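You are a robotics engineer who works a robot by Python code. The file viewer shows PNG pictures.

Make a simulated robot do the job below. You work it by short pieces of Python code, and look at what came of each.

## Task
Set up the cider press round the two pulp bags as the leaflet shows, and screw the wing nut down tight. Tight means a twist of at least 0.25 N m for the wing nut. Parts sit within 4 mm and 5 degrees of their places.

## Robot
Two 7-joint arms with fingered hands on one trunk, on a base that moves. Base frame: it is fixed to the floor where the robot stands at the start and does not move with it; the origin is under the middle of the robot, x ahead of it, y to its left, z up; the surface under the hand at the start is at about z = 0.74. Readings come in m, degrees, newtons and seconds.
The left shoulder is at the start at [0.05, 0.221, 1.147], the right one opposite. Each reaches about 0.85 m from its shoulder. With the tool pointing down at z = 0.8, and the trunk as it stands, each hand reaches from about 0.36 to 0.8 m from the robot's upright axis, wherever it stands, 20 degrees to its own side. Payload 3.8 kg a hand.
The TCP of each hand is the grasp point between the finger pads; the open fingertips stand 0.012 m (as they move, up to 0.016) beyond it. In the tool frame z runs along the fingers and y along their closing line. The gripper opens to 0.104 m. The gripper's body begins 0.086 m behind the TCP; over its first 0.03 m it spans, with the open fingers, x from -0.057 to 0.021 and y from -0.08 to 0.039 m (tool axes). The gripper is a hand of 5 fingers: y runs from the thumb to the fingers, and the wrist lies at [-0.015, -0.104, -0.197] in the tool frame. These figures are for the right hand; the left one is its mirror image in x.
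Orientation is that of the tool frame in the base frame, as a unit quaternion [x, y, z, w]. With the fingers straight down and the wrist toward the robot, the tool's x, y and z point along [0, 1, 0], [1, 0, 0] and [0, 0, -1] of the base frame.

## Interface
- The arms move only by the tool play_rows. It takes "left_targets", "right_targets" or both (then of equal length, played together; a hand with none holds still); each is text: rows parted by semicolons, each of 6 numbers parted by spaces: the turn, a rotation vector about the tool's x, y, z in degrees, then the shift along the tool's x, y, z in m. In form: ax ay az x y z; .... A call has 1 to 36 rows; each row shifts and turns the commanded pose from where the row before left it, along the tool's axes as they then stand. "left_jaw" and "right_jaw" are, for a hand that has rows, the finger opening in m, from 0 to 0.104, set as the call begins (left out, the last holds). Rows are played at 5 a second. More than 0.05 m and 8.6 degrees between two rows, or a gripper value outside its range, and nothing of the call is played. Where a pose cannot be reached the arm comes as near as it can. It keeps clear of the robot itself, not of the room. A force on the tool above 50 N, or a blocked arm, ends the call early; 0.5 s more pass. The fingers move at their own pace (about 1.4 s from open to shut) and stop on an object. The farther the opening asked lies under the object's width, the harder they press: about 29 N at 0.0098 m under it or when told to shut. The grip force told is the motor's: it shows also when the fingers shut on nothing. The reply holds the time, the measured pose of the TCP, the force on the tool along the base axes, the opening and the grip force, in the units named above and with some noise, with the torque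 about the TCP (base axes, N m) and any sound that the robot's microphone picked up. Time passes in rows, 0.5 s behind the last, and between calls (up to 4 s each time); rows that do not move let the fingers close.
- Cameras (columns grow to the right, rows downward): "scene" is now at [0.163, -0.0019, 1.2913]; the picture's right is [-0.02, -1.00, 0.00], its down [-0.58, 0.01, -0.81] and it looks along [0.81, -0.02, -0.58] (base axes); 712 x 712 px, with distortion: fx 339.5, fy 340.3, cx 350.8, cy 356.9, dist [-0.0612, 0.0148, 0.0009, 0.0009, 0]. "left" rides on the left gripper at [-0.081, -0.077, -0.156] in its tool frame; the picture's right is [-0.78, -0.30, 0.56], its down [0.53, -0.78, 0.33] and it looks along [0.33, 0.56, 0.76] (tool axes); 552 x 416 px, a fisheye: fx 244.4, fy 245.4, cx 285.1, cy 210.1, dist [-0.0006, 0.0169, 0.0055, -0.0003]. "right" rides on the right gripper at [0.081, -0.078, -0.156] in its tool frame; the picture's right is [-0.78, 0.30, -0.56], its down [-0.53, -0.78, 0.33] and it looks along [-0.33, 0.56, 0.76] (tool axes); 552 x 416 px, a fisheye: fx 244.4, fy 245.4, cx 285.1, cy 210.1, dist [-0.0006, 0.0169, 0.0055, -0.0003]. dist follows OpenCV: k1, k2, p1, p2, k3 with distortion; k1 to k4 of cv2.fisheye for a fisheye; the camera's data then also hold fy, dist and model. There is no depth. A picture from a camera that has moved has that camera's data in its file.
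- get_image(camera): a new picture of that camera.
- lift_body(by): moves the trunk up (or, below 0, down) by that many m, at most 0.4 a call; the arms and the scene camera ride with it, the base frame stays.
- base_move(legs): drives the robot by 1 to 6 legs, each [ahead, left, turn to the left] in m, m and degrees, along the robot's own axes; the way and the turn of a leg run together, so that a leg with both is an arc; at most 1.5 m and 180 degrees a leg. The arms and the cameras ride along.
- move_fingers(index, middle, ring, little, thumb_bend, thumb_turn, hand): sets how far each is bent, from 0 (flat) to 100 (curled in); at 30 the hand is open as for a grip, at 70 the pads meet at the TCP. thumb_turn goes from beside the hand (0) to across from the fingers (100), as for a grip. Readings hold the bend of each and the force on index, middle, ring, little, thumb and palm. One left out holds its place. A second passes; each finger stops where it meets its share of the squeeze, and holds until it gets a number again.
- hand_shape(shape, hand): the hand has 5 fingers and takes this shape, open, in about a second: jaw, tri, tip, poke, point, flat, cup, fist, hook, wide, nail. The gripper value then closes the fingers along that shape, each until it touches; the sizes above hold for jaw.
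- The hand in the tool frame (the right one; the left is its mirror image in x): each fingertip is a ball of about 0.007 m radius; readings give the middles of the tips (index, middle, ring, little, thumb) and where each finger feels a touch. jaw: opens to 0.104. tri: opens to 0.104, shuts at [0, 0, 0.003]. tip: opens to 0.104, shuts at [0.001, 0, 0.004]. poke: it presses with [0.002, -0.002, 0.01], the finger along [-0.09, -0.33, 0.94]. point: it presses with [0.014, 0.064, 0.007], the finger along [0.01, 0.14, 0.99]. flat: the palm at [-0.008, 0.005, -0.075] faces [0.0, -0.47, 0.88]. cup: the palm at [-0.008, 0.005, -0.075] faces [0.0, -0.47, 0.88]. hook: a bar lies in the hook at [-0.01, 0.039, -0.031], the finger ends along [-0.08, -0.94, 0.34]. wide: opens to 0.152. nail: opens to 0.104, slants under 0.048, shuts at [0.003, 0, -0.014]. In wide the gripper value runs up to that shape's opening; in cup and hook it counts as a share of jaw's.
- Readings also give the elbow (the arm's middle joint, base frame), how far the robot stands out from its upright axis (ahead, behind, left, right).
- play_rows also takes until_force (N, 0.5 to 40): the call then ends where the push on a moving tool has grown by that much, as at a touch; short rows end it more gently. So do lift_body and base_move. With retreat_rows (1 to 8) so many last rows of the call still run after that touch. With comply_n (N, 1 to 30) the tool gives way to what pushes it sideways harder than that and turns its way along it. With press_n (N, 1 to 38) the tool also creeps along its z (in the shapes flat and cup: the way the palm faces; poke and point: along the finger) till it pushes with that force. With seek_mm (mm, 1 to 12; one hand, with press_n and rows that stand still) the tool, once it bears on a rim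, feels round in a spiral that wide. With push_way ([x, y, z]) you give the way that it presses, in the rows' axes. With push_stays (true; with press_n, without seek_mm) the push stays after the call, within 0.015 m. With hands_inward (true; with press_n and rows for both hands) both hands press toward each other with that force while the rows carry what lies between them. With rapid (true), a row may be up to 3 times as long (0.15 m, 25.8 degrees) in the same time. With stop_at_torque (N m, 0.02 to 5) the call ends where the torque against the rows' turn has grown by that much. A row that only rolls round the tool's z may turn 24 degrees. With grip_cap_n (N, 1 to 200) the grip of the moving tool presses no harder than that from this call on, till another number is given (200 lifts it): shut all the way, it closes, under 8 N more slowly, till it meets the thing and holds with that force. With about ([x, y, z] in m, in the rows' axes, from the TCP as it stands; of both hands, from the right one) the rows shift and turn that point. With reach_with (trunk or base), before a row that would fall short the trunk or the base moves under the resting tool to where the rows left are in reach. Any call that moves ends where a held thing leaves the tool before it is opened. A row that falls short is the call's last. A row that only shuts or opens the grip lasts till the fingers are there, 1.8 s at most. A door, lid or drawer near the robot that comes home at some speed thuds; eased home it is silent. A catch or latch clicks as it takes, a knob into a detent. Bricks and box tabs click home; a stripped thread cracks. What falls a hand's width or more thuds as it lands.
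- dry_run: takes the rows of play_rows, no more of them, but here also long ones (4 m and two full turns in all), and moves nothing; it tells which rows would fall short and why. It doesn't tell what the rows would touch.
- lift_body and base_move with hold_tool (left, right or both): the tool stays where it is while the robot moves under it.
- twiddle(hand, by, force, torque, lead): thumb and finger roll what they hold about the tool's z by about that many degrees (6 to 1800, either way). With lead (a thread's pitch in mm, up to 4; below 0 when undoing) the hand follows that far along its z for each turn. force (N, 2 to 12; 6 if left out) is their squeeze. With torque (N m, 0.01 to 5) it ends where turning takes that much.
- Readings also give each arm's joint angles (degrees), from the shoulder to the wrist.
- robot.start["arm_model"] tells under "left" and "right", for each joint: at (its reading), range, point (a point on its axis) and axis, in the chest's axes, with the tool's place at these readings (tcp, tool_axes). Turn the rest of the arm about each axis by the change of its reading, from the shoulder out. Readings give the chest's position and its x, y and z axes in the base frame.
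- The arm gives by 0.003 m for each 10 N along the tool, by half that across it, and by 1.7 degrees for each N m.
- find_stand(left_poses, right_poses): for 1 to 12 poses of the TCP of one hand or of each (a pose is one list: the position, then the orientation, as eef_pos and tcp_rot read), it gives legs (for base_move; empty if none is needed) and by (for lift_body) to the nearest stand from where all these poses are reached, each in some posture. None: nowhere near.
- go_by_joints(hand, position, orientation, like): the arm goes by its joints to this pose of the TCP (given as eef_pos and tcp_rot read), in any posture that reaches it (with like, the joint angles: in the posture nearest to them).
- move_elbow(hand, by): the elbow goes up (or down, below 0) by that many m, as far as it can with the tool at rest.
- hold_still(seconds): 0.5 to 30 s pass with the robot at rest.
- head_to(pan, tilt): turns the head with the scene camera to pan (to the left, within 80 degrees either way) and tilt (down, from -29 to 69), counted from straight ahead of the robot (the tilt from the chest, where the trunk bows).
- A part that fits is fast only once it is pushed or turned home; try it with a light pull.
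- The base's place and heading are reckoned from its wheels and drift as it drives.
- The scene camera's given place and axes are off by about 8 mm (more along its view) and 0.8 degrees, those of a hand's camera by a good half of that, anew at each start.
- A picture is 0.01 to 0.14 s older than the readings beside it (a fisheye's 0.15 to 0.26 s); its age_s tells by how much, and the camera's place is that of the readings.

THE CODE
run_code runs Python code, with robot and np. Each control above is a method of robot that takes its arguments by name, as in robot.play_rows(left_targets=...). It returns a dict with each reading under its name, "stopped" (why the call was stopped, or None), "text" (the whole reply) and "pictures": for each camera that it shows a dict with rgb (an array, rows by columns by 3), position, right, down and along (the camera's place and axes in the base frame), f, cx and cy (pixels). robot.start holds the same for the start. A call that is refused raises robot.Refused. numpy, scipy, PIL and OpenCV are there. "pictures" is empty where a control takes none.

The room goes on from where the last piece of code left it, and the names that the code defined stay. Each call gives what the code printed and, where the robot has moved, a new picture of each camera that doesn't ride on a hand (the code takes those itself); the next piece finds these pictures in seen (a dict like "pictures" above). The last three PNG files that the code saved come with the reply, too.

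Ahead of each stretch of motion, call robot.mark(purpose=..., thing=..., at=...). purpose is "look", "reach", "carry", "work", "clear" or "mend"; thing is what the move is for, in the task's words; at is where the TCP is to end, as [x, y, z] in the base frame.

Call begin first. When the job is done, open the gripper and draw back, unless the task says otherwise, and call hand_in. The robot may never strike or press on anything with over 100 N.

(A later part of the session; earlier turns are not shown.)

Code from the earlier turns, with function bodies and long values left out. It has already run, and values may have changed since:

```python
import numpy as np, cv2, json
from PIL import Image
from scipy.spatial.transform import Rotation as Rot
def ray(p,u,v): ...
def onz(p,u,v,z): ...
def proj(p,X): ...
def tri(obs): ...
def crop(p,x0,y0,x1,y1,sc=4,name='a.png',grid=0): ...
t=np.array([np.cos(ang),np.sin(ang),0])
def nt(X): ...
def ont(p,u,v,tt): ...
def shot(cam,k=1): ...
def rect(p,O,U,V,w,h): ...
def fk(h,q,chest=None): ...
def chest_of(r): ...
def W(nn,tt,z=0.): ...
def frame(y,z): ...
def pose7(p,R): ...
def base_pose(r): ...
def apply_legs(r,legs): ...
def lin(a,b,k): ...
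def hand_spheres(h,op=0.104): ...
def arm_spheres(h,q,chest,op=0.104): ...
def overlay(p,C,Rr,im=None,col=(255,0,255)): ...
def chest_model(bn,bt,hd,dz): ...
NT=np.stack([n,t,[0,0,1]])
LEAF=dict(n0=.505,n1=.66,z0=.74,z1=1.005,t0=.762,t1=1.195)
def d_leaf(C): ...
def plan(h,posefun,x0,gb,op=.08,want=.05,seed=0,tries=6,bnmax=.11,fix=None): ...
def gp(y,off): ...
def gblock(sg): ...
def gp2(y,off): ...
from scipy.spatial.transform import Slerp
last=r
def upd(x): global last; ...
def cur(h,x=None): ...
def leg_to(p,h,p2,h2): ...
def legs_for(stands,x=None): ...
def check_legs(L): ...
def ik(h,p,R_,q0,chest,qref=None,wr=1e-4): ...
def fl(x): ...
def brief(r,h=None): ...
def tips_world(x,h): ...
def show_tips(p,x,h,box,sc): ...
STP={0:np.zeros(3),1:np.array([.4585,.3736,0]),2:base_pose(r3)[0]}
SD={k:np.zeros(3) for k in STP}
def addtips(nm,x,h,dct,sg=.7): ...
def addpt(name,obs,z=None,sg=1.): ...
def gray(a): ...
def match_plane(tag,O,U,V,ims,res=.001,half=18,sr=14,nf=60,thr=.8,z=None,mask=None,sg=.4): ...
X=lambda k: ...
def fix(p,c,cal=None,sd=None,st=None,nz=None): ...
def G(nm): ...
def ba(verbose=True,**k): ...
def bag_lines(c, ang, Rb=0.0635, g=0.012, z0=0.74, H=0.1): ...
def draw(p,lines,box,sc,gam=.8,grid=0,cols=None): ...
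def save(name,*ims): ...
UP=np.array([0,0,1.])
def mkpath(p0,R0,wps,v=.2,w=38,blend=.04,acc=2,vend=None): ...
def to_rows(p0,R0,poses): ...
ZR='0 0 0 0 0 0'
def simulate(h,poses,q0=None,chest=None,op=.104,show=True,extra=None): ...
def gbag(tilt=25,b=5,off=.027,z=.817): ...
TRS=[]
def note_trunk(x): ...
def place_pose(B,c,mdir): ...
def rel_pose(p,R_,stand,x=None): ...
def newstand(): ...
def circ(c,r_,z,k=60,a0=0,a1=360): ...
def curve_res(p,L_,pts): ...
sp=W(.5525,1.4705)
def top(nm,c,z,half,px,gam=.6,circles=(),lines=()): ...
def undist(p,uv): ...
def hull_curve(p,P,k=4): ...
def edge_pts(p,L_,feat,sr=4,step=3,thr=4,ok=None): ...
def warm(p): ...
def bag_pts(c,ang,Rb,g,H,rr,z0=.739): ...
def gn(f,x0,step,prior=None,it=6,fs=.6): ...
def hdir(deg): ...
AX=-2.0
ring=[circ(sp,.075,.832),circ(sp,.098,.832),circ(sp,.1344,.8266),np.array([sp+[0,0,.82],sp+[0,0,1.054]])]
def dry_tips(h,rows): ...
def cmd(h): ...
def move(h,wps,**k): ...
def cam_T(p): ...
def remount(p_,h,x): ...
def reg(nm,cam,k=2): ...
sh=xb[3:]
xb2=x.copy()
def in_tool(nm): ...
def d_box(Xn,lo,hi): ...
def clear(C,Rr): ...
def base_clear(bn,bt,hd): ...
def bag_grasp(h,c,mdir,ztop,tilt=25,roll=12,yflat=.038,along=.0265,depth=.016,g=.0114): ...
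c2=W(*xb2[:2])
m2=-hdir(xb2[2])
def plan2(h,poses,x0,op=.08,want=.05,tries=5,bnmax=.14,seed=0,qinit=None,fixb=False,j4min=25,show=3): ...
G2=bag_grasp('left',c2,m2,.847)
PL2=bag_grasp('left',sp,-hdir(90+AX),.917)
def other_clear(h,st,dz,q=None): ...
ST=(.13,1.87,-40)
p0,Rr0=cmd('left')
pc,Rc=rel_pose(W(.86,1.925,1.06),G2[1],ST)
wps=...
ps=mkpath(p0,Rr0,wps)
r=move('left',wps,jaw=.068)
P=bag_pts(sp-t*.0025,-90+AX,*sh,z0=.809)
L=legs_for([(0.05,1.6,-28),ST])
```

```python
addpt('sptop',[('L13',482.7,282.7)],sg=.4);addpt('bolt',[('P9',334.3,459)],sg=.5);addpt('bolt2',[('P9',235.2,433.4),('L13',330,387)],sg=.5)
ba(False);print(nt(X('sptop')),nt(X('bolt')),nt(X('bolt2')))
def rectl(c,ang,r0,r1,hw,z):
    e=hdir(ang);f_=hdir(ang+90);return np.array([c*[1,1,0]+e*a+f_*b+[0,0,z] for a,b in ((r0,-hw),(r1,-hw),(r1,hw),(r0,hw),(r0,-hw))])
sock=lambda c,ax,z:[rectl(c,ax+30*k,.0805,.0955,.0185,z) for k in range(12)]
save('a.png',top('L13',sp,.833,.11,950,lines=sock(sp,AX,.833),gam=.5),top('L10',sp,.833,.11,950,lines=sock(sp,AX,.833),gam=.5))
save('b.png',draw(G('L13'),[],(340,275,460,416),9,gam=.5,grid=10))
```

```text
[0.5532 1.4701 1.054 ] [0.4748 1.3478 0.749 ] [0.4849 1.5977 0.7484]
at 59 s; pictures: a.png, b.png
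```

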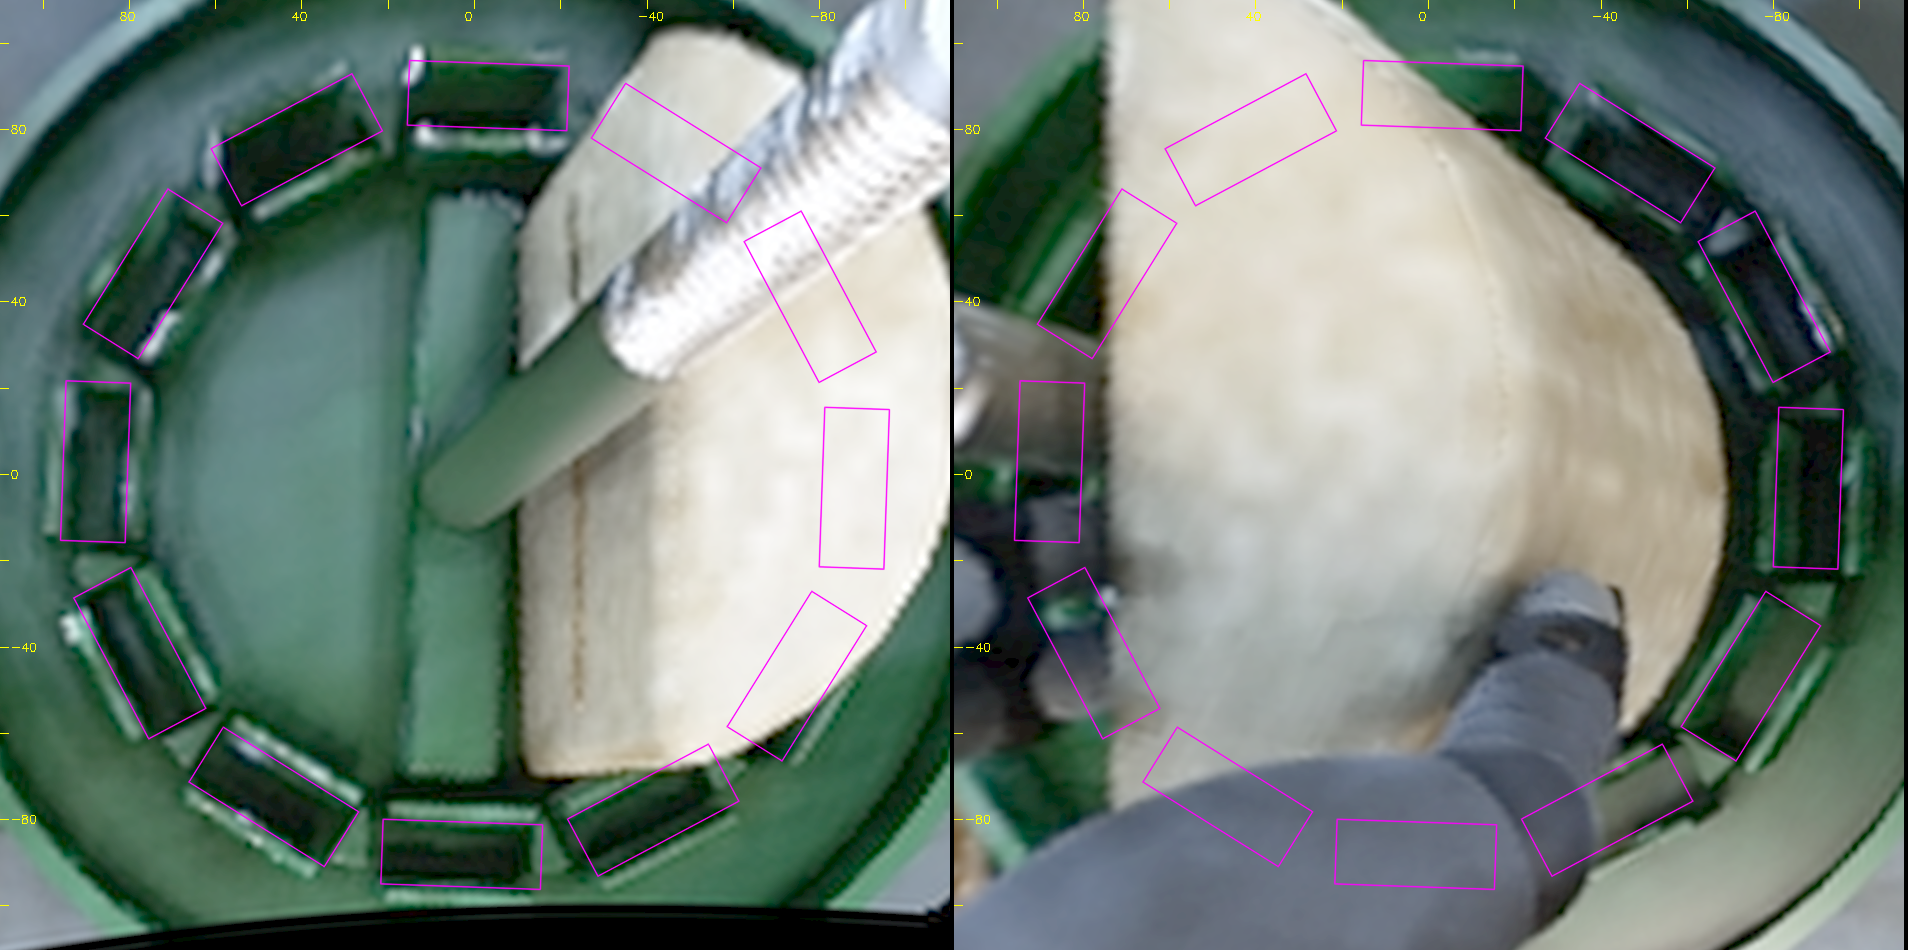

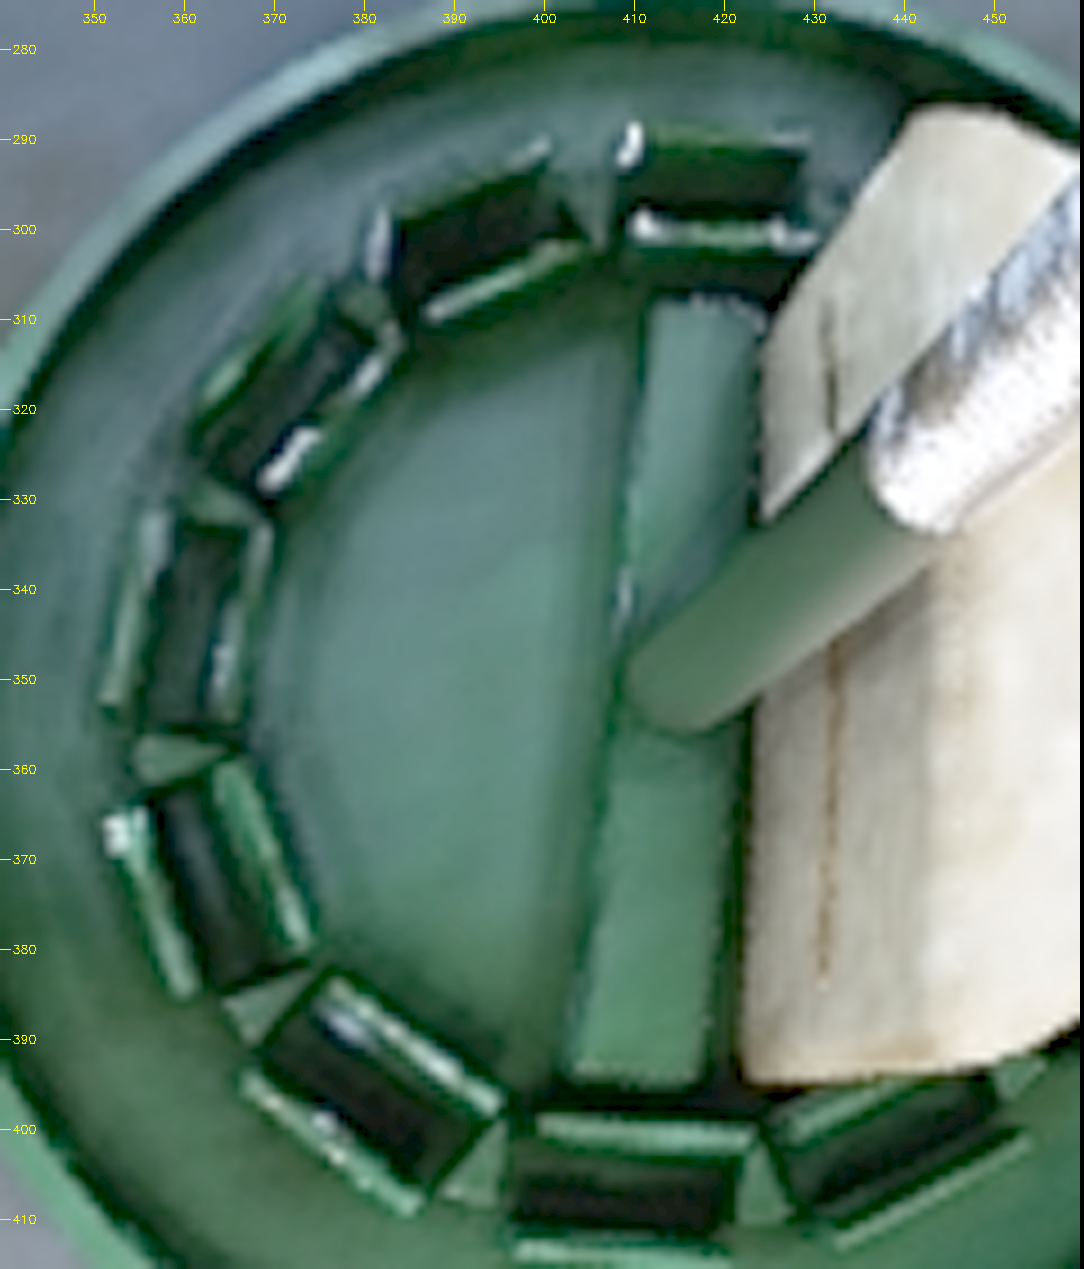

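```python
robot.mark(purpose='reach',thing='pulp bag',at=fl(G2[0]))
r=upd(robot.base_move(legs=L));brief(r)
if not r['stopped']:
    r=upd(robot.head_to(pan=15,tilt=45))
    r=upd(robot.lift_body(by=-0.065));note_trunk(r);brief(r)
newstand()
reg('P10','scene',3);reg('L14','left',3);reg('R14','right',3)
save('a.png',draw(G('L14'),[],(0,0,552,416),1.7),draw(G('R14'),[],(0,0,552,416),1.7))
```

```text
t 68.3 stopped stopped in leg 2: the robot was blocked (the scanner: something stands in the base's way); the commanded pose is now the measured one base [0.1044 1.7979] -37.5 chest [1.3192, 1.2419, 1.3046]
left nt [0.8327 1.8746 1.0603] F [0.8, -0.3, 0.3] M [0.02, 0.02, -0.02] w 0.0678 g 0.1 [0.0, 0.0, 0.1, 0.0, 0.0, 0.0] q [2.8, 46.7, 18.6, 98.0, 41.0, -56.6, 37.2]
right nt [0.4162 1.2624 1.1004] F [0.6, 0.4, 0.8] M [0.0, -0.03, -0.01] w 0.1038 g 0.0 [0.1, 0.1, 0.0, 0.0, 0.0, 0.1] q [39.1, 20.2, -11.7, 98.3, 20.2, -94.8, 13.9]
  * stopped in leg 2 the robot was blocked (the scanner: something stands in the base's way); the commanded pose is now the measured one
at 68 s; pictures: scene, a.png
```

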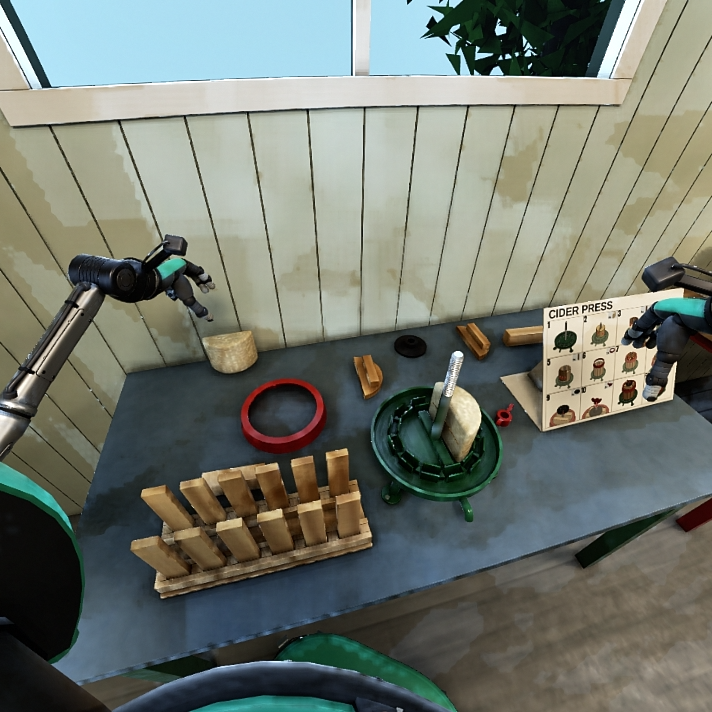

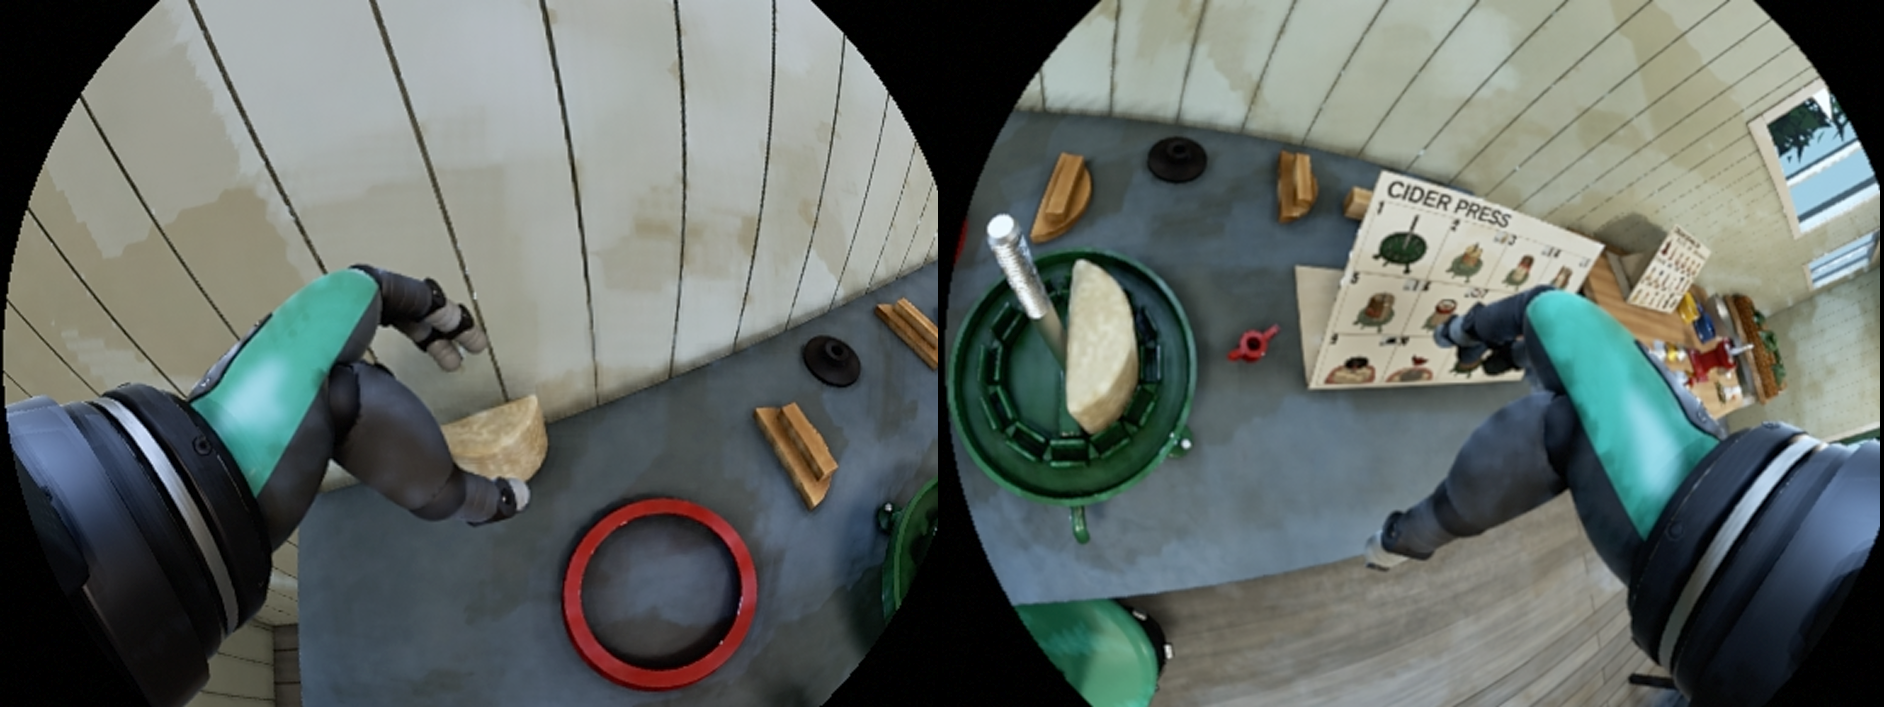

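```python
def zoom_pts(nm,keys,half=12,sc=9,gam=.7):
    p_=G(nm);out=[]
    for k in keys:
        u,v=proj(p_,X(k))[0];x0,y0=int(u)-half,int(v)-half
        if x0<0 or y0<0 or x0+2*half>p_['rgb'].shape[1] or y0+2*half>p_['rgb'].shape[0]: continue
        c=draw(p_,[[X(k)]],(x0,y0,x0+2*half,y0+2*half),sc,gam=gam,grid=5);cv2.putText(c,f'{nm} {k}',(40,c.shape[0]-6),0,.45,(0,255,255),1);out.append(c)
    return out
def sheet(name,ims,per=7):
    ims=ims+[np.zeros_like(ims[0])]*(-len(ims)%per);Image.fromarray(np.vstack([np.hstack(ims[i:i+per]) for i in range(0,len(ims),per)])).save(name)
addpt('ltl',[('P10',543.5,307),('R14',260,100)]);addpt('lbl',[('P10',542.5,431.5),('R14',215.5,228)]);addpt('sptop',[('P10',457.5,354.5),('R14',34.5,132)],sg=.7)
ba(False)
match_plane('le',X('ltl'),X('ltr')-X('ltl'),X('lbr')-X('ltr'),['P9','R14','P10','R9','P2'],half=22,nf=30)
ba()
sheet('a.png',zoom_pts('P10',['sptop','bolt','bolt2']+[f's{a}{i}' for a in 'FB' for i in range(6)],half=14,sc=8)+zoom_pts('R14',['sptop','bolt'],half=14,sc=8)+zoom_pts('L14',['bolt2'],half=14,sc=8),6)
print(nt(X('sptop')))
```

```text
le {'P9': 0, 'R14': 19, 'P10': 21, 'R9': 30, 'P2': 30}
scene [ 4.39  0.35 10.71  0.43  0.84  0.47  0.    0.    0.  ] +- [0.7 0.8 0.6 0.1 0.1 0.  0.  0.  0. ]
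left [ 4.86  8.56 -9.16 -0.1  -0.09  0.45 -0.    0.    0.  ] +- [0.5 0.5 0.7 0.1 0.1 0.1 0.  0.  0. ]
right [-0.3   0.45 -7.79  0.16  0.04 -0.11 -0.   -0.    0.  ] +- [0.6 0.5 0.8 0.1 0.1 0.1 0.  0.  0. ]
cost 186.1 table z 0.7398 {0: [-11.0, 38.4, -2.0], 1: [-1.3, 15.2, -1.3], 2: [-1.9, 19.5, -0.8], 3: [4.8, 5.7, -0.5], 4: [0.0, -0.0, 0.0]}
{'L2': (112, 0.06), 'L5': (3, 1.0), 'P4': (28, 0.06), 'P10': (24, 0.07), 'R14': (22, 0.19), 'L9': (15, 0.12), 'L13': (2, 0.12), 'L0': (72, 0.09), 'R3': (45, 0.07), 'R0': (9, 0.09), 'P6': (35, 0.06), 'P9': (32, 0.1)}
tips [0.8, 0.2, 1.2, 1.9, 1.0, 0.4, 1.0, 1.8, 1.1, 0.4, 0.7, 0.5, 0.7, 0.1, 1.4, 1.0, 0.4, 1.3]
[0.5553 1.4724 1.0538]
at 68 s; pictures: a.png
```

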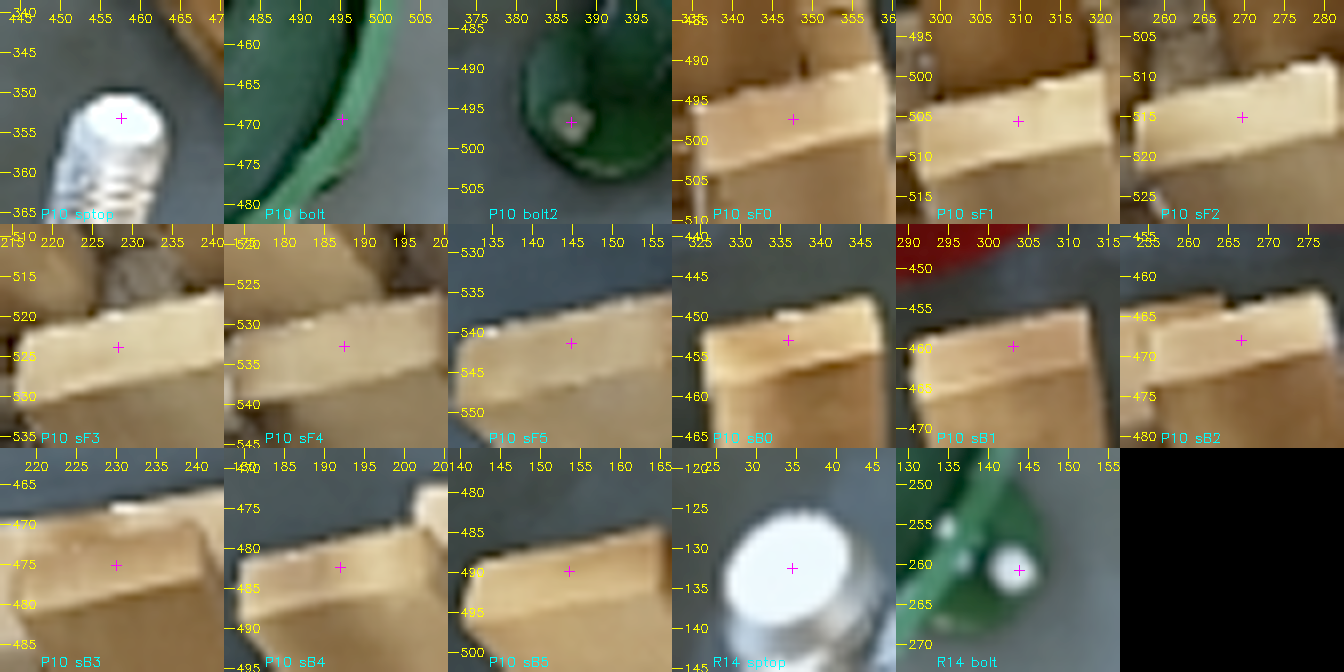

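```python
addpt('sptop',[('P10',458,353.2),('R14',34,132.4)],sg=.4);addpt('bolt',[('R14',143,260.6)],sg=.5);addpt('bolt2',[('P10',386.9,496.7)],sg=.5)
ba(False)
def from_st(k,P):
    Rz=Rot.from_rotvec([0,0,SD[k][2]]).as_matrix();return (np.array(P)-STP[k])@Rz.T+STP[k]+[SD[k][0],SD[k][1],0]
def refresh():
    global sp,AX,ring
    sp=X('sptop')*[1,1,0];AX=-1.8+np.degrees(SD[3][2]);ring=[circ(sp,.075,.832),circ(sp,.098,.832),circ(sp,.1344,.8266),np.array([sp+[0,0,.82],sp+[0,0,1.054]])]
    LEAF.update(n0=nt(X('lbl'))[0],n1=nt(X('ltl'))[0],t0=nt(X('ltr'))[1],t1=nt(X('ltl'))[1])
    print('sp',nt(sp),'AX',round(AX,2))
refresh()
x=np.array([*nt(from_st(3,c2))[:2],xb2[2]])
views={'L9':None,'P7':None,'P10':None,'L14':lambda a:a[0]>275 and a[1]<275,'L13':lambda a:a[0]>262 and a[1]<180}
rb=lambda p_:p_['rgb'][...,0]*1.-p_['rgb'][...,2]
def fit_bag(x,views,z0=.7395,srs=(5,3,3)):
    for sr in srs:
        Gs={a:G(a) for a in views}
        E={a:edge_pts(Gs[a],hull_curve(Gs[a],bag_pts(W(*x[:2]),x[2],*sh,z0=z0)),rb(Gs[a]),sr=sr,ok=ok) for a,ok in views.items()}
        def f(x):
            P=bag_pts(W(*x[:2]),x[2],*sh,z0=z0);return np.concatenate([curve_res(Gs[a],hull_curve(Gs[a],P),e) for a,e in E.items()])
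        x,e=gn(f,x,[3e-4,3e-4,.3])
    print(x,np.median(abs(e)),{a:len(e) for a,e in E.items()});return x
xb2=fit_bag(x,views);c2=W(*xb2[:2]);m2=-hdir(xb2[2]);P=bag_pts(c2,xb2[2],*sh,z0=.7395)
save('a.png',*[draw(G(a),[hull_curve(G(a),P)],b,7,grid=10) for a,b in (('L14',(240,205,370,300)),('P10',(190,310,275,385)))])
# wall from the plank joints: vertical lines seen from two places
def plank(obs):
    A=[];b=[]
    for nm,u,v in obs:
        p_=G(nm);r_=ray(p_,u,v);k=np.array([-r_[1],r_[0]]);k/=np.linalg.norm(k);A.append(k);b.append(k@p_['position'][:2])
    return nt(np.r_[np.linalg.lstsq(np.array(A),np.array(b),rcond=None)[0],0])[:2]
def dark_u(nm,u,v,w=4):
    g=G(nm)['rgb'].astype(float).mean(2)[v-1:v+2,u-w:u+w+1].mean(0);d_=np.maximum(0,np.median(g)-g);d_=np.maximum(0,d_-.3*d_.max());return (nm,u-w+(d_*np.arange(2*w+1)).sum()/d_.sum(),v)
print(plank([dark_u('L14',295,225),dark_u('P10',239,310),dark_u('P7',234,260),dark_u('L9',415,66)]),plank([dark_u('L14',350,225),dark_u('P10',276,310),dark_u('P7',267,270)]))
print('back edge',[nt(onz(G('L14'),u,v,.7398))[:2] for u,v in [(325,248),(352,239),(395,222),(180,291)]])
print('leg',nt(onz(G('P10'),213,668,0)))
```

```text
sp [0.5551 1.4723 0.    ] AX -2.35
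[  1.0245   1.8838 176.9315] 0.2415000447128205 {'L9': 39, 'P7': 42, 'P10': 53, 'L14': 29, 'L13': 11}
[1.0433 1.8486] [1.0354 1.7288]
back edge [array([1.0278, 1.7987]), array([1.0226, 1.7312]), array([1.0184, 1.6127]), array([1.0503, 2.1828])]
leg [0.4192 2.162  0.    ]
at 68 s; pictures: a.png
```

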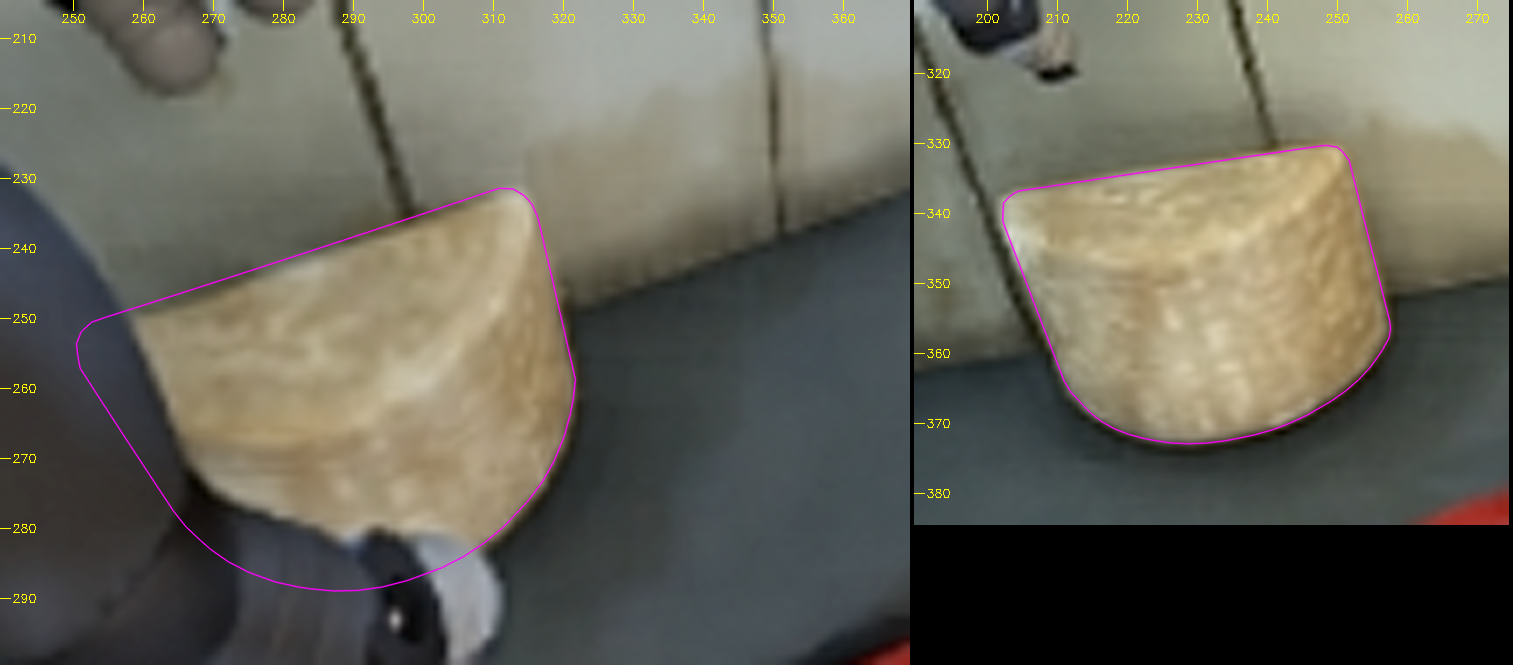

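```python
RACK=[[.43,1.67,.74],[.54,2.015,.918]]
_clear=clear
def clear(C,Rr):
    a=list(_clear(C,Rr));Xn=C@NT.T;a[1]=1.042+.043*(Xn[:,1]-1.85)-Xn[:,0]-Rr;return a
G2=bag_grasp('left',c2,m2,.847,roll=10,yflat=.034,depth=.017);PL2=bag_grasp('left',sp,-hdir(90+AX),.917,roll=10,yflat=.034,depth=.017)
def here(dz,x=None):
    p_,h_=base_pose(last if x is None else x);return chest_model(*nt(p_)[:2],h_+44,dz)
def report(h,p_,R_,q0,ch,op=.08,tag=''):
    q,e=ik(h,p_,R_,q0,ch);C,Rr,_,_=arm_spheres(h,q,ch,op);print(tag,q.round(),round(e,4),[round(float(c[:17].min()),3) for c in clear(C,Rr)],'elbow',nt(C[5]).round(3));return q
for dz in (.09,.06,.03,0):
    for q0 in ([40,28,10,47,39,-38,2],[20,50,-30,47,80,-38,2]):
        report('left',*G2,q0,here(dz),tag=f'pick {dz}')
    print('   right',other_clear('right',(.104,1.798,-37.5),dz))
for dz in (.15,.12,.09):
    for q0 in ([42,5,0,61,54,-89,-48],[45,25,-35,61,90,-80,-40]):
        report('left',*PL2,q0,here(dz),tag=f'place {dz}')
```

```text
pick 0.09 [ 55.  37.  17.  11.  58. -32. -35.] 0.0251 [0.14, 0.173, 0.184, 0.451] elbow [0.527 1.982 1.121]
pick 0.09 [ 56.  42. -32.  11. 106. -28. -33.] 0.0251 [0.14, 0.173, 0.184, 0.451] elbow [0.527 1.982 1.121]
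   right (array([0.4172, 1.2653, 1.0142]), [0.192, 0.538, 0.26, 0.181])
pick 0.06 [ 59.  38.  21.  11.  51. -36. -33.] 0.0095 [0.124, 0.157, 0.179, 0.448] elbow [0.538 1.982 1.102]
pick 0.06 [ 60.  43. -25.  11.  95. -32. -30.] 0.0095 [0.124, 0.158, 0.179, 0.448] elbow [0.538 1.982 1.102]
   right (array([0.4183, 1.2644, 0.9684]), [0.169, 0.537, 0.212, 0.157])
pick 0.03 [ 53.  39.  17.  26.  51. -43. -21.] 0.0 [0.074, 0.152, 0.179, 0.449] elbow [0.532 1.988 1.047]
pick 0.03 [ 54.  48. -22.  26.  85. -35. -16.] 0.0 [0.087, 0.154, 0.181, 0.467] elbow [0.534 2.011 1.061]
   right (array([0.4191, 1.2638, 0.9227]), [0.147, 0.536, 0.165, 0.141])
pick 0 [ 48.  40.  16.  40.  50. -48. -10.] 0.0 [0.024, 0.157, 0.183, 0.457] elbow [0.525 2.    0.997]
pick 0 [ 49.  54. -22.  40.  82. -37.  -3.] 0.0 [0.059, 0.156, 0.186, 0.478] elbow [0.528 2.042 1.028]
   right (array([0.4196, 1.2634, 0.8772]), [0.125, 0.535, 0.118, 0.135])
place 0.15 [ 43.   2.  -0.  44.  54. -80. -56.] 0.0 [0.127, 0.298, 0.244, 0.151] elbow [0.427 1.839 1.105]
place 0.15 [ 47.  15. -35.  44.  88. -68. -52.] 0.0 [0.139, 0.295, 0.244, 0.151] elbow [0.464 1.876 1.123]
place 0.12 [ 41.   2.  -1.  53.  54. -84. -51.] 0.0 [0.092, 0.295, 0.244, 0.151] elbow [0.424 1.842 1.064]
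place 0.12 [ 47.  19. -35.  53.  87. -69. -45.] 0.0 [0.115, 0.292, 0.244, 0.15] elbow [0.472 1.892 1.088]
place 0.09 [ 41.   2.  -1.  62.  54. -88. -45.] 0.0 [0.053, 0.292, 0.231, 0.15] elbow [0.425 1.843 1.026]
place 0.09 [ 47.  22. -35.  62.  86. -71. -39.] 0.0 [0.083, 0.289, 0.245, 0.15] elbow [0.482 1.903 1.056]
at 68 s; pictures: none, as the robot has not moved
```

```python
robot.mark(purpose='reach',thing='pulp bag',at=fl(G2[0]))
wps=[(G2[0]+[0,0,.195]-m2*.012,G2[1])]
Q=simulate('left',mkpath(*cur('left'),wps))
q=report('left',G2[0]+[0,0,.06]-m2*.012,G2[1],Q[-1],here(.015));q=report('left',*G2,q,here(.015))
r=move('left',wps,jaw=.078,v=.15)
q=report('left',G2[0]+[0,0,.06]-m2*.012,G2[1],r['left_joint angles'],here(.015));q=report('left',*G2,q,here(.015))
```

```text
sim 6 rows; end q [ 47.  44.   3.  38.  55. -47.  -4.] err 0.0 clear leaf/wall/table/spindle [0.163 0.008 0.263 0.43 ]
 [ 41.  47.   7.  52.  56. -50.   2.] 0.0 [0.045, 0.166, 0.221, 0.48] elbow [0.513 2.036 1.016]
 [ 49.  43.   6.  34.  59. -43. -12.] 0.0 [0.05, 0.156, 0.182, 0.462] elbow [0.527 2.005 1.023]
t 70.2 stopped None base [0.1044 1.7979] -37.5 chest [1.3192, 1.242, 1.3046]
left nt [0.9675 1.916  1.0226] F [-0.1, 0.2, 0.3] M [-0.02, -0.01, -0.01] w 0.0773 g 0.0 [0.0, 0.0, 0.1, 0.1, 0.1, 0.1] q [45.7, 45.7, 0.5, 39.3, 57.2, -47.1, -2.8]
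  * left joints allow a turn about the tool's z of [10.0, -60.0]
   off target mm [-1.1  1.  -0.1] deg 0.31
 [ 41.  49.   5.  52.  58. -49.   3.] 0.0 [0.05, 0.166, 0.224, 0.482] elbow [0.513 2.041 1.019]
 [ 49.  44.   4.  34.  61. -42. -12.] 0.0 [0.052, 0.156, 0.182, 0.463] elbow [0.527 2.008 1.025]
at 70 s; pictures: scene
```

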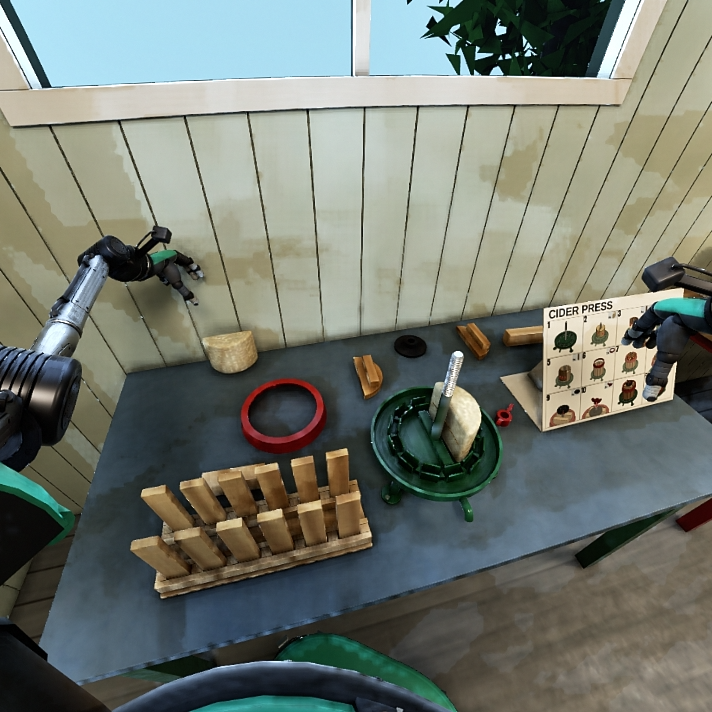

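```python
r=upd(robot.lift_body(by=-0.135));note_trunk(r);brief(r)
C,Rr,_,_=arm_spheres('left',r['left_joint angles'],chest_of(r));print([round(float(c[:17].min()),3) for c in clear(C,Rr)])
reg('L15','left',3);reg('P11','scene',2)
views={'P10':None,'L14':lambda a:a[0]>275 and a[1]<275,'L15':lambda a:a[0]>300 and a[1]<275 or 320<a[0],'P7':None}
xb2=fit_bag(xb2,views,srs=(4,3));c2=W(*xb2[:2]);m2=-hdir(xb2[2]);P=bag_pts(c2,xb2[2],*sh,z0=.7395)
save('a.png',draw(G('L15'),[hull_curve(G('L15'),P)],(220,150,400,330),6,grid=10))
```

```text
t 72.4 stopped None base [0.1043 1.798 ] -37.5 chest [1.3226, 1.2134, 1.1711]
left nt [0.9675 1.9159 0.8884] F [-0.2, -0.5, 0.2] M [-0.02, 0.0, 0.0] w 0.0773 g 0.0 [0.0, 0.1, 0.1, 0.1, 0.0, 0.0] q [41.0, 44.7, 12.5, 51.7, 51.9, -52.3, -0.1]
right nt [0.4154 1.263  0.9661] F [-0.3, -0.8, 0.2] M [-0.04, 0.01, -0.02] w 0.1038 g 0.1 [0.1, 0.0, 0.1, 0.0, 0.0, 0.1] q [41.0, 21.4, -10.1, 106.0, 20.8, -98.3, 15.2]
[0.042, 0.168, 0.219, 0.474]
[  1.0215   1.8842 176.7919] 0.5298477259540232 {'P10': 53, 'L14': 29, 'L15': 65, 'P7': 42}
at 72 s; pictures: scene, a.png
```

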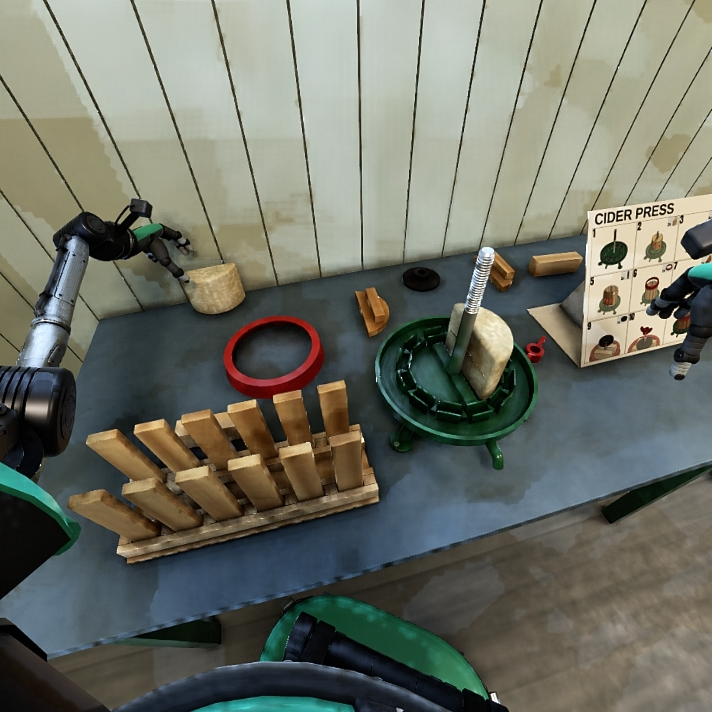

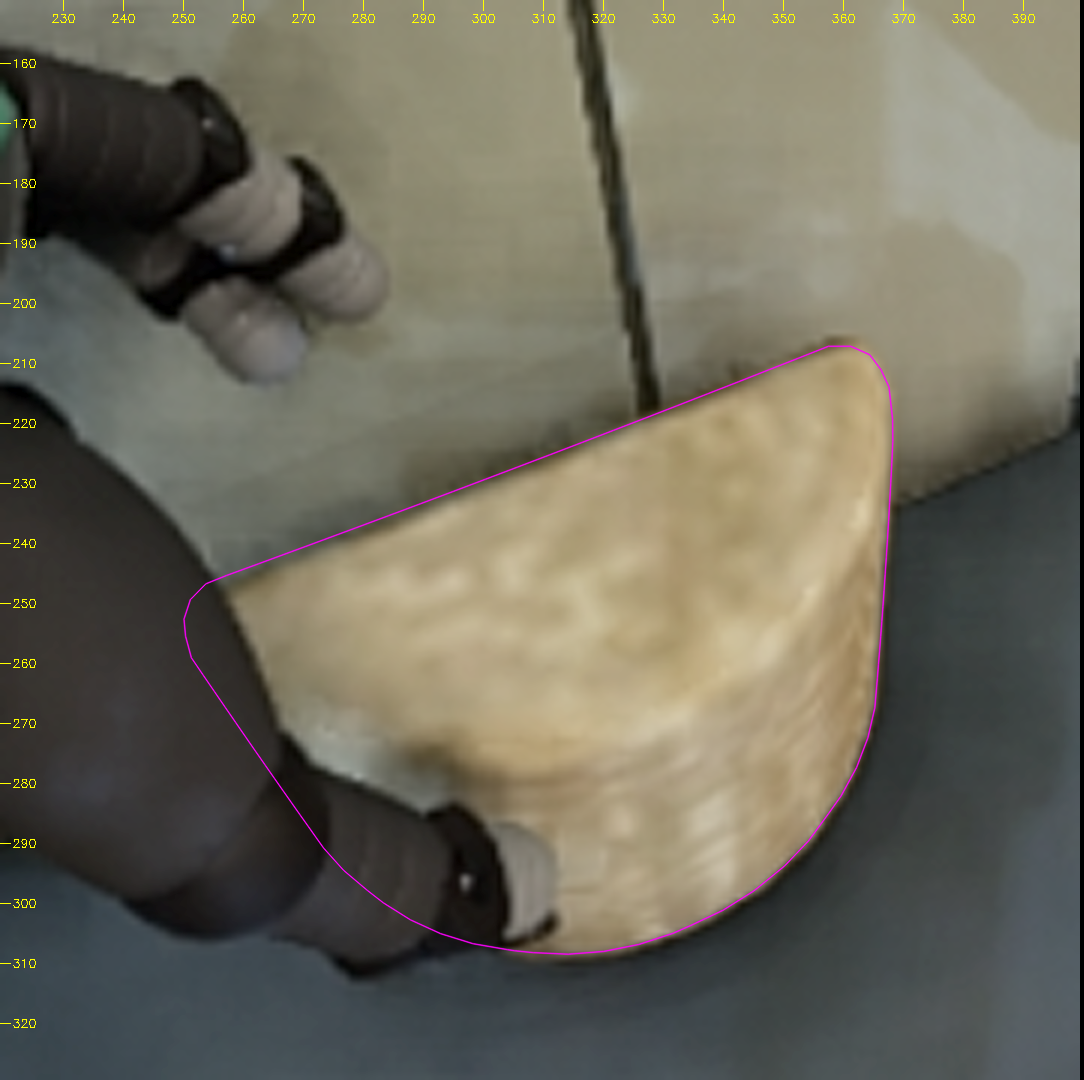

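```python
xb2=np.array([1.0208,1.8842,177.6]);c2=W(*xb2[:2]);m2=-hdir(xb2[2])
G2=bag_grasp('left',c2,m2,.847,roll=10,yflat=.034,depth=.018)
r=move('left',[(G2[0]+[0,0,.032],G2[1])],v=.08,quiet=True)
r=move('left',[(G2[0],G2[1])],v=.025,acc=0,until_force=4)
print(nt(G2[0]));print([nt(x) for x in tips_world(r,'left')])
reg('L16','left',2)
save('a.png',draw(G('L16'),[hull_curve(G('L16'),bag_pts(c2,xb2[2],*sh,z0=.7395))],(210,140,400,330),5,grid=10))
```

```text
t 76.1 stopped stopped in row 7 (left hand): the force on the tool changed by as much as was asked; the commanded pose now lies on the row's line, as far along as the tool got base [0.1044 1.798 ] -37.5 chest [1.3236, 1.2131, 1.1693]
left nt [0.9793 1.9159 0.8303] F [1.0, 2.4, 0.7] M [0.0, -0.05, 0.05] w 0.0774 g 0.0 [0.0, 0.0, 2.3, 0.0, 0.1, 0.0] q [46.2, 41.6, 11.6, 37.4, 54.2, -44.6, -10.6]
  * left_touch [None, None, [0.0297, 0.0244, -0.0283], None, None]
  * left joints allow a turn about the tool's z of [10.0, -60.0]
  * stopped in row 7 (left hand) the force on the tool changed by as much as was asked; the commanded pose now lies on the row's line, as far along as the tool got
   off target mm [2.8 1.7 3.6] deg 0.27
[0.9765 1.9143 0.8267]
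[array([1.0246, 1.9042, 0.8387]), array([1.0263, 1.9196, 0.8312]), array([0.9675, 1.9618, 0.8677]), array([0.9676, 1.9753, 0.869 ]), array([0.9343, 1.9166, 0.8198])]
at 76 s; pictures: scene, a.png
```

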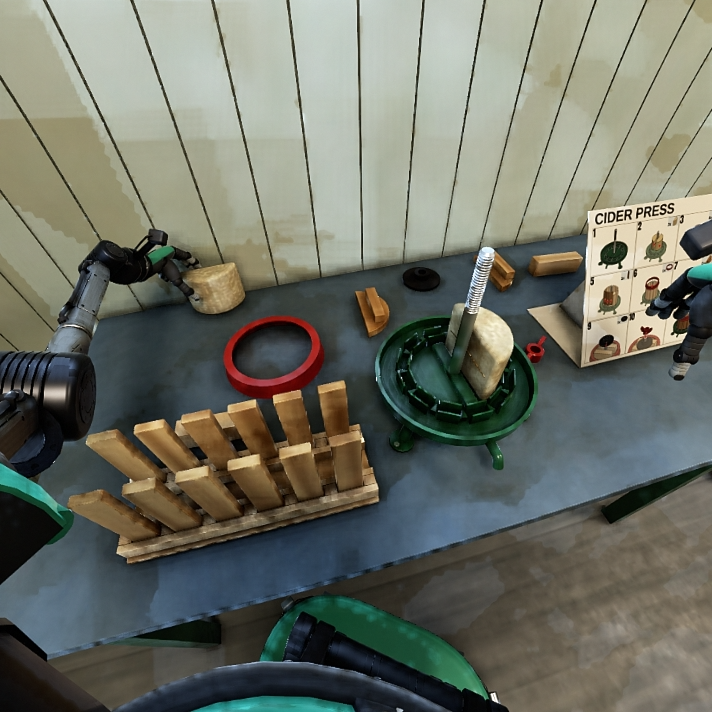

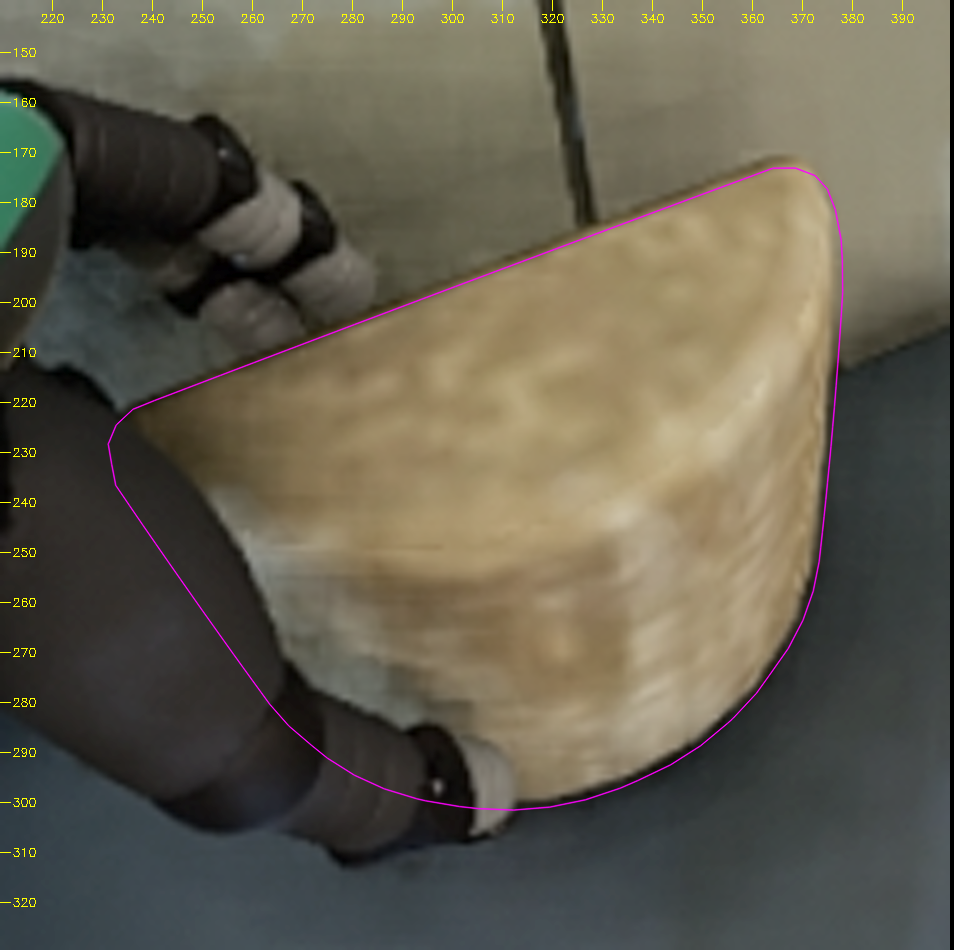

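```python
G2=bag_grasp('left',c2,m2,.847,roll=10,yflat=.034,depth=.019,along=.0245)
p0,Rr0=cmd('left');print(nt(p0),nt(G2[0]))
r=move('left',[(G2[0]+[0,0,.008],G2[1]),(G2[0],G2[1])],v=.015,acc=0,until_force=10)
r=upd(robot.move_fingers(index=70,middle=70,thumb_bend=80,ring=100,little=100,hand='left'));brief(r,'left');print(r['left_bend'],r['left_fingertips'])
def touches(x,h,c,mdir):
    p_,R_=cur(h,x);dd=np.cross(mdir,UP)
    for i,v in enumerate(x.get(h+'_touch') or []):
        if v is not None: w_=p_+R_@np.array(v);print(i,'z',round(w_[2],4),'along',round((w_-c)@dd,4),'across',round((w_-c)@mdir,4))
touches(r,'left',c2,m2)
reg('L17','left',2)
save('a.png',draw(G('L17'),[hull_curve(G('L17'),bag_pts(c2,xb2[2],*sh,z0=.7395))],(210,140,400,330),5,grid=10))
```

```text
[0.9769 1.9144 0.8299] [0.9764 1.9123 0.8257]
t 77.6 stopped None base [0.1044 1.798 ] -37.5 chest [1.3231, 1.2136, 1.1694]
left nt [0.9774 1.9131 0.832 ] F [2.0, 1.3, 6.8] M [0.02, -0.26, 0.0] w 0.0774 g 0.0 [0.0, 0.0, 7.1, 0.0, 0.0, 0.1] q [46.0, 41.3, 11.5, 37.9, 53.9, -44.0, -10.3]
  * left_touch [None, None, [0.0303, 0.0229, -0.028], None, None]
  * left joints allow a turn about the tool's z of [10.0, -60.0]
   off target mm [1.  0.8 6.3] deg 0.74
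t 78.8 stopped None base [0.1043 1.798 ] -37.5 chest [1.3215, 1.2137, 1.169]
left nt [0.9763 1.9143 0.8323] F [-1.0, 6.5, 8.6] M [0.04, 0.17, 0.08] w 0.0525 g 18.2 [10.8, 6.0, 0.0, 0.1, 20.7, 0.0] q [45.9, 41.5, 11.7, 37.8, 54.3, -44.6, -10.3]
  * left_mean force [0.61, 3.92, 7.47]
  * left_touch [[-0.0107, 0.0379, -0.0053], [0.0132, 0.0337, 0.0089], None, None, [-0.0018, -0.0185, 0.007]]
  * right_mean force [-0.18, -0.08, 0.05]
[40.0, 43.0, 100.0, 100.0, 65.0, 100.0] [[-0.0104, 0.0434, 0.0072], [0.0143, 0.0391, 0.0096], [0.0241, -0.0125, -0.0629], [0.0364, -0.0092, -0.0677], [-0.0007, -0.024, 0.0045]]
0 z 0.8482 along -0.0209 across -0.01
1 z 0.8248 along -0.0364 across -0.0101
4 z 0.8235 along -0.0236 across -0.0629
at 79 s; pictures: scene, a.png
```

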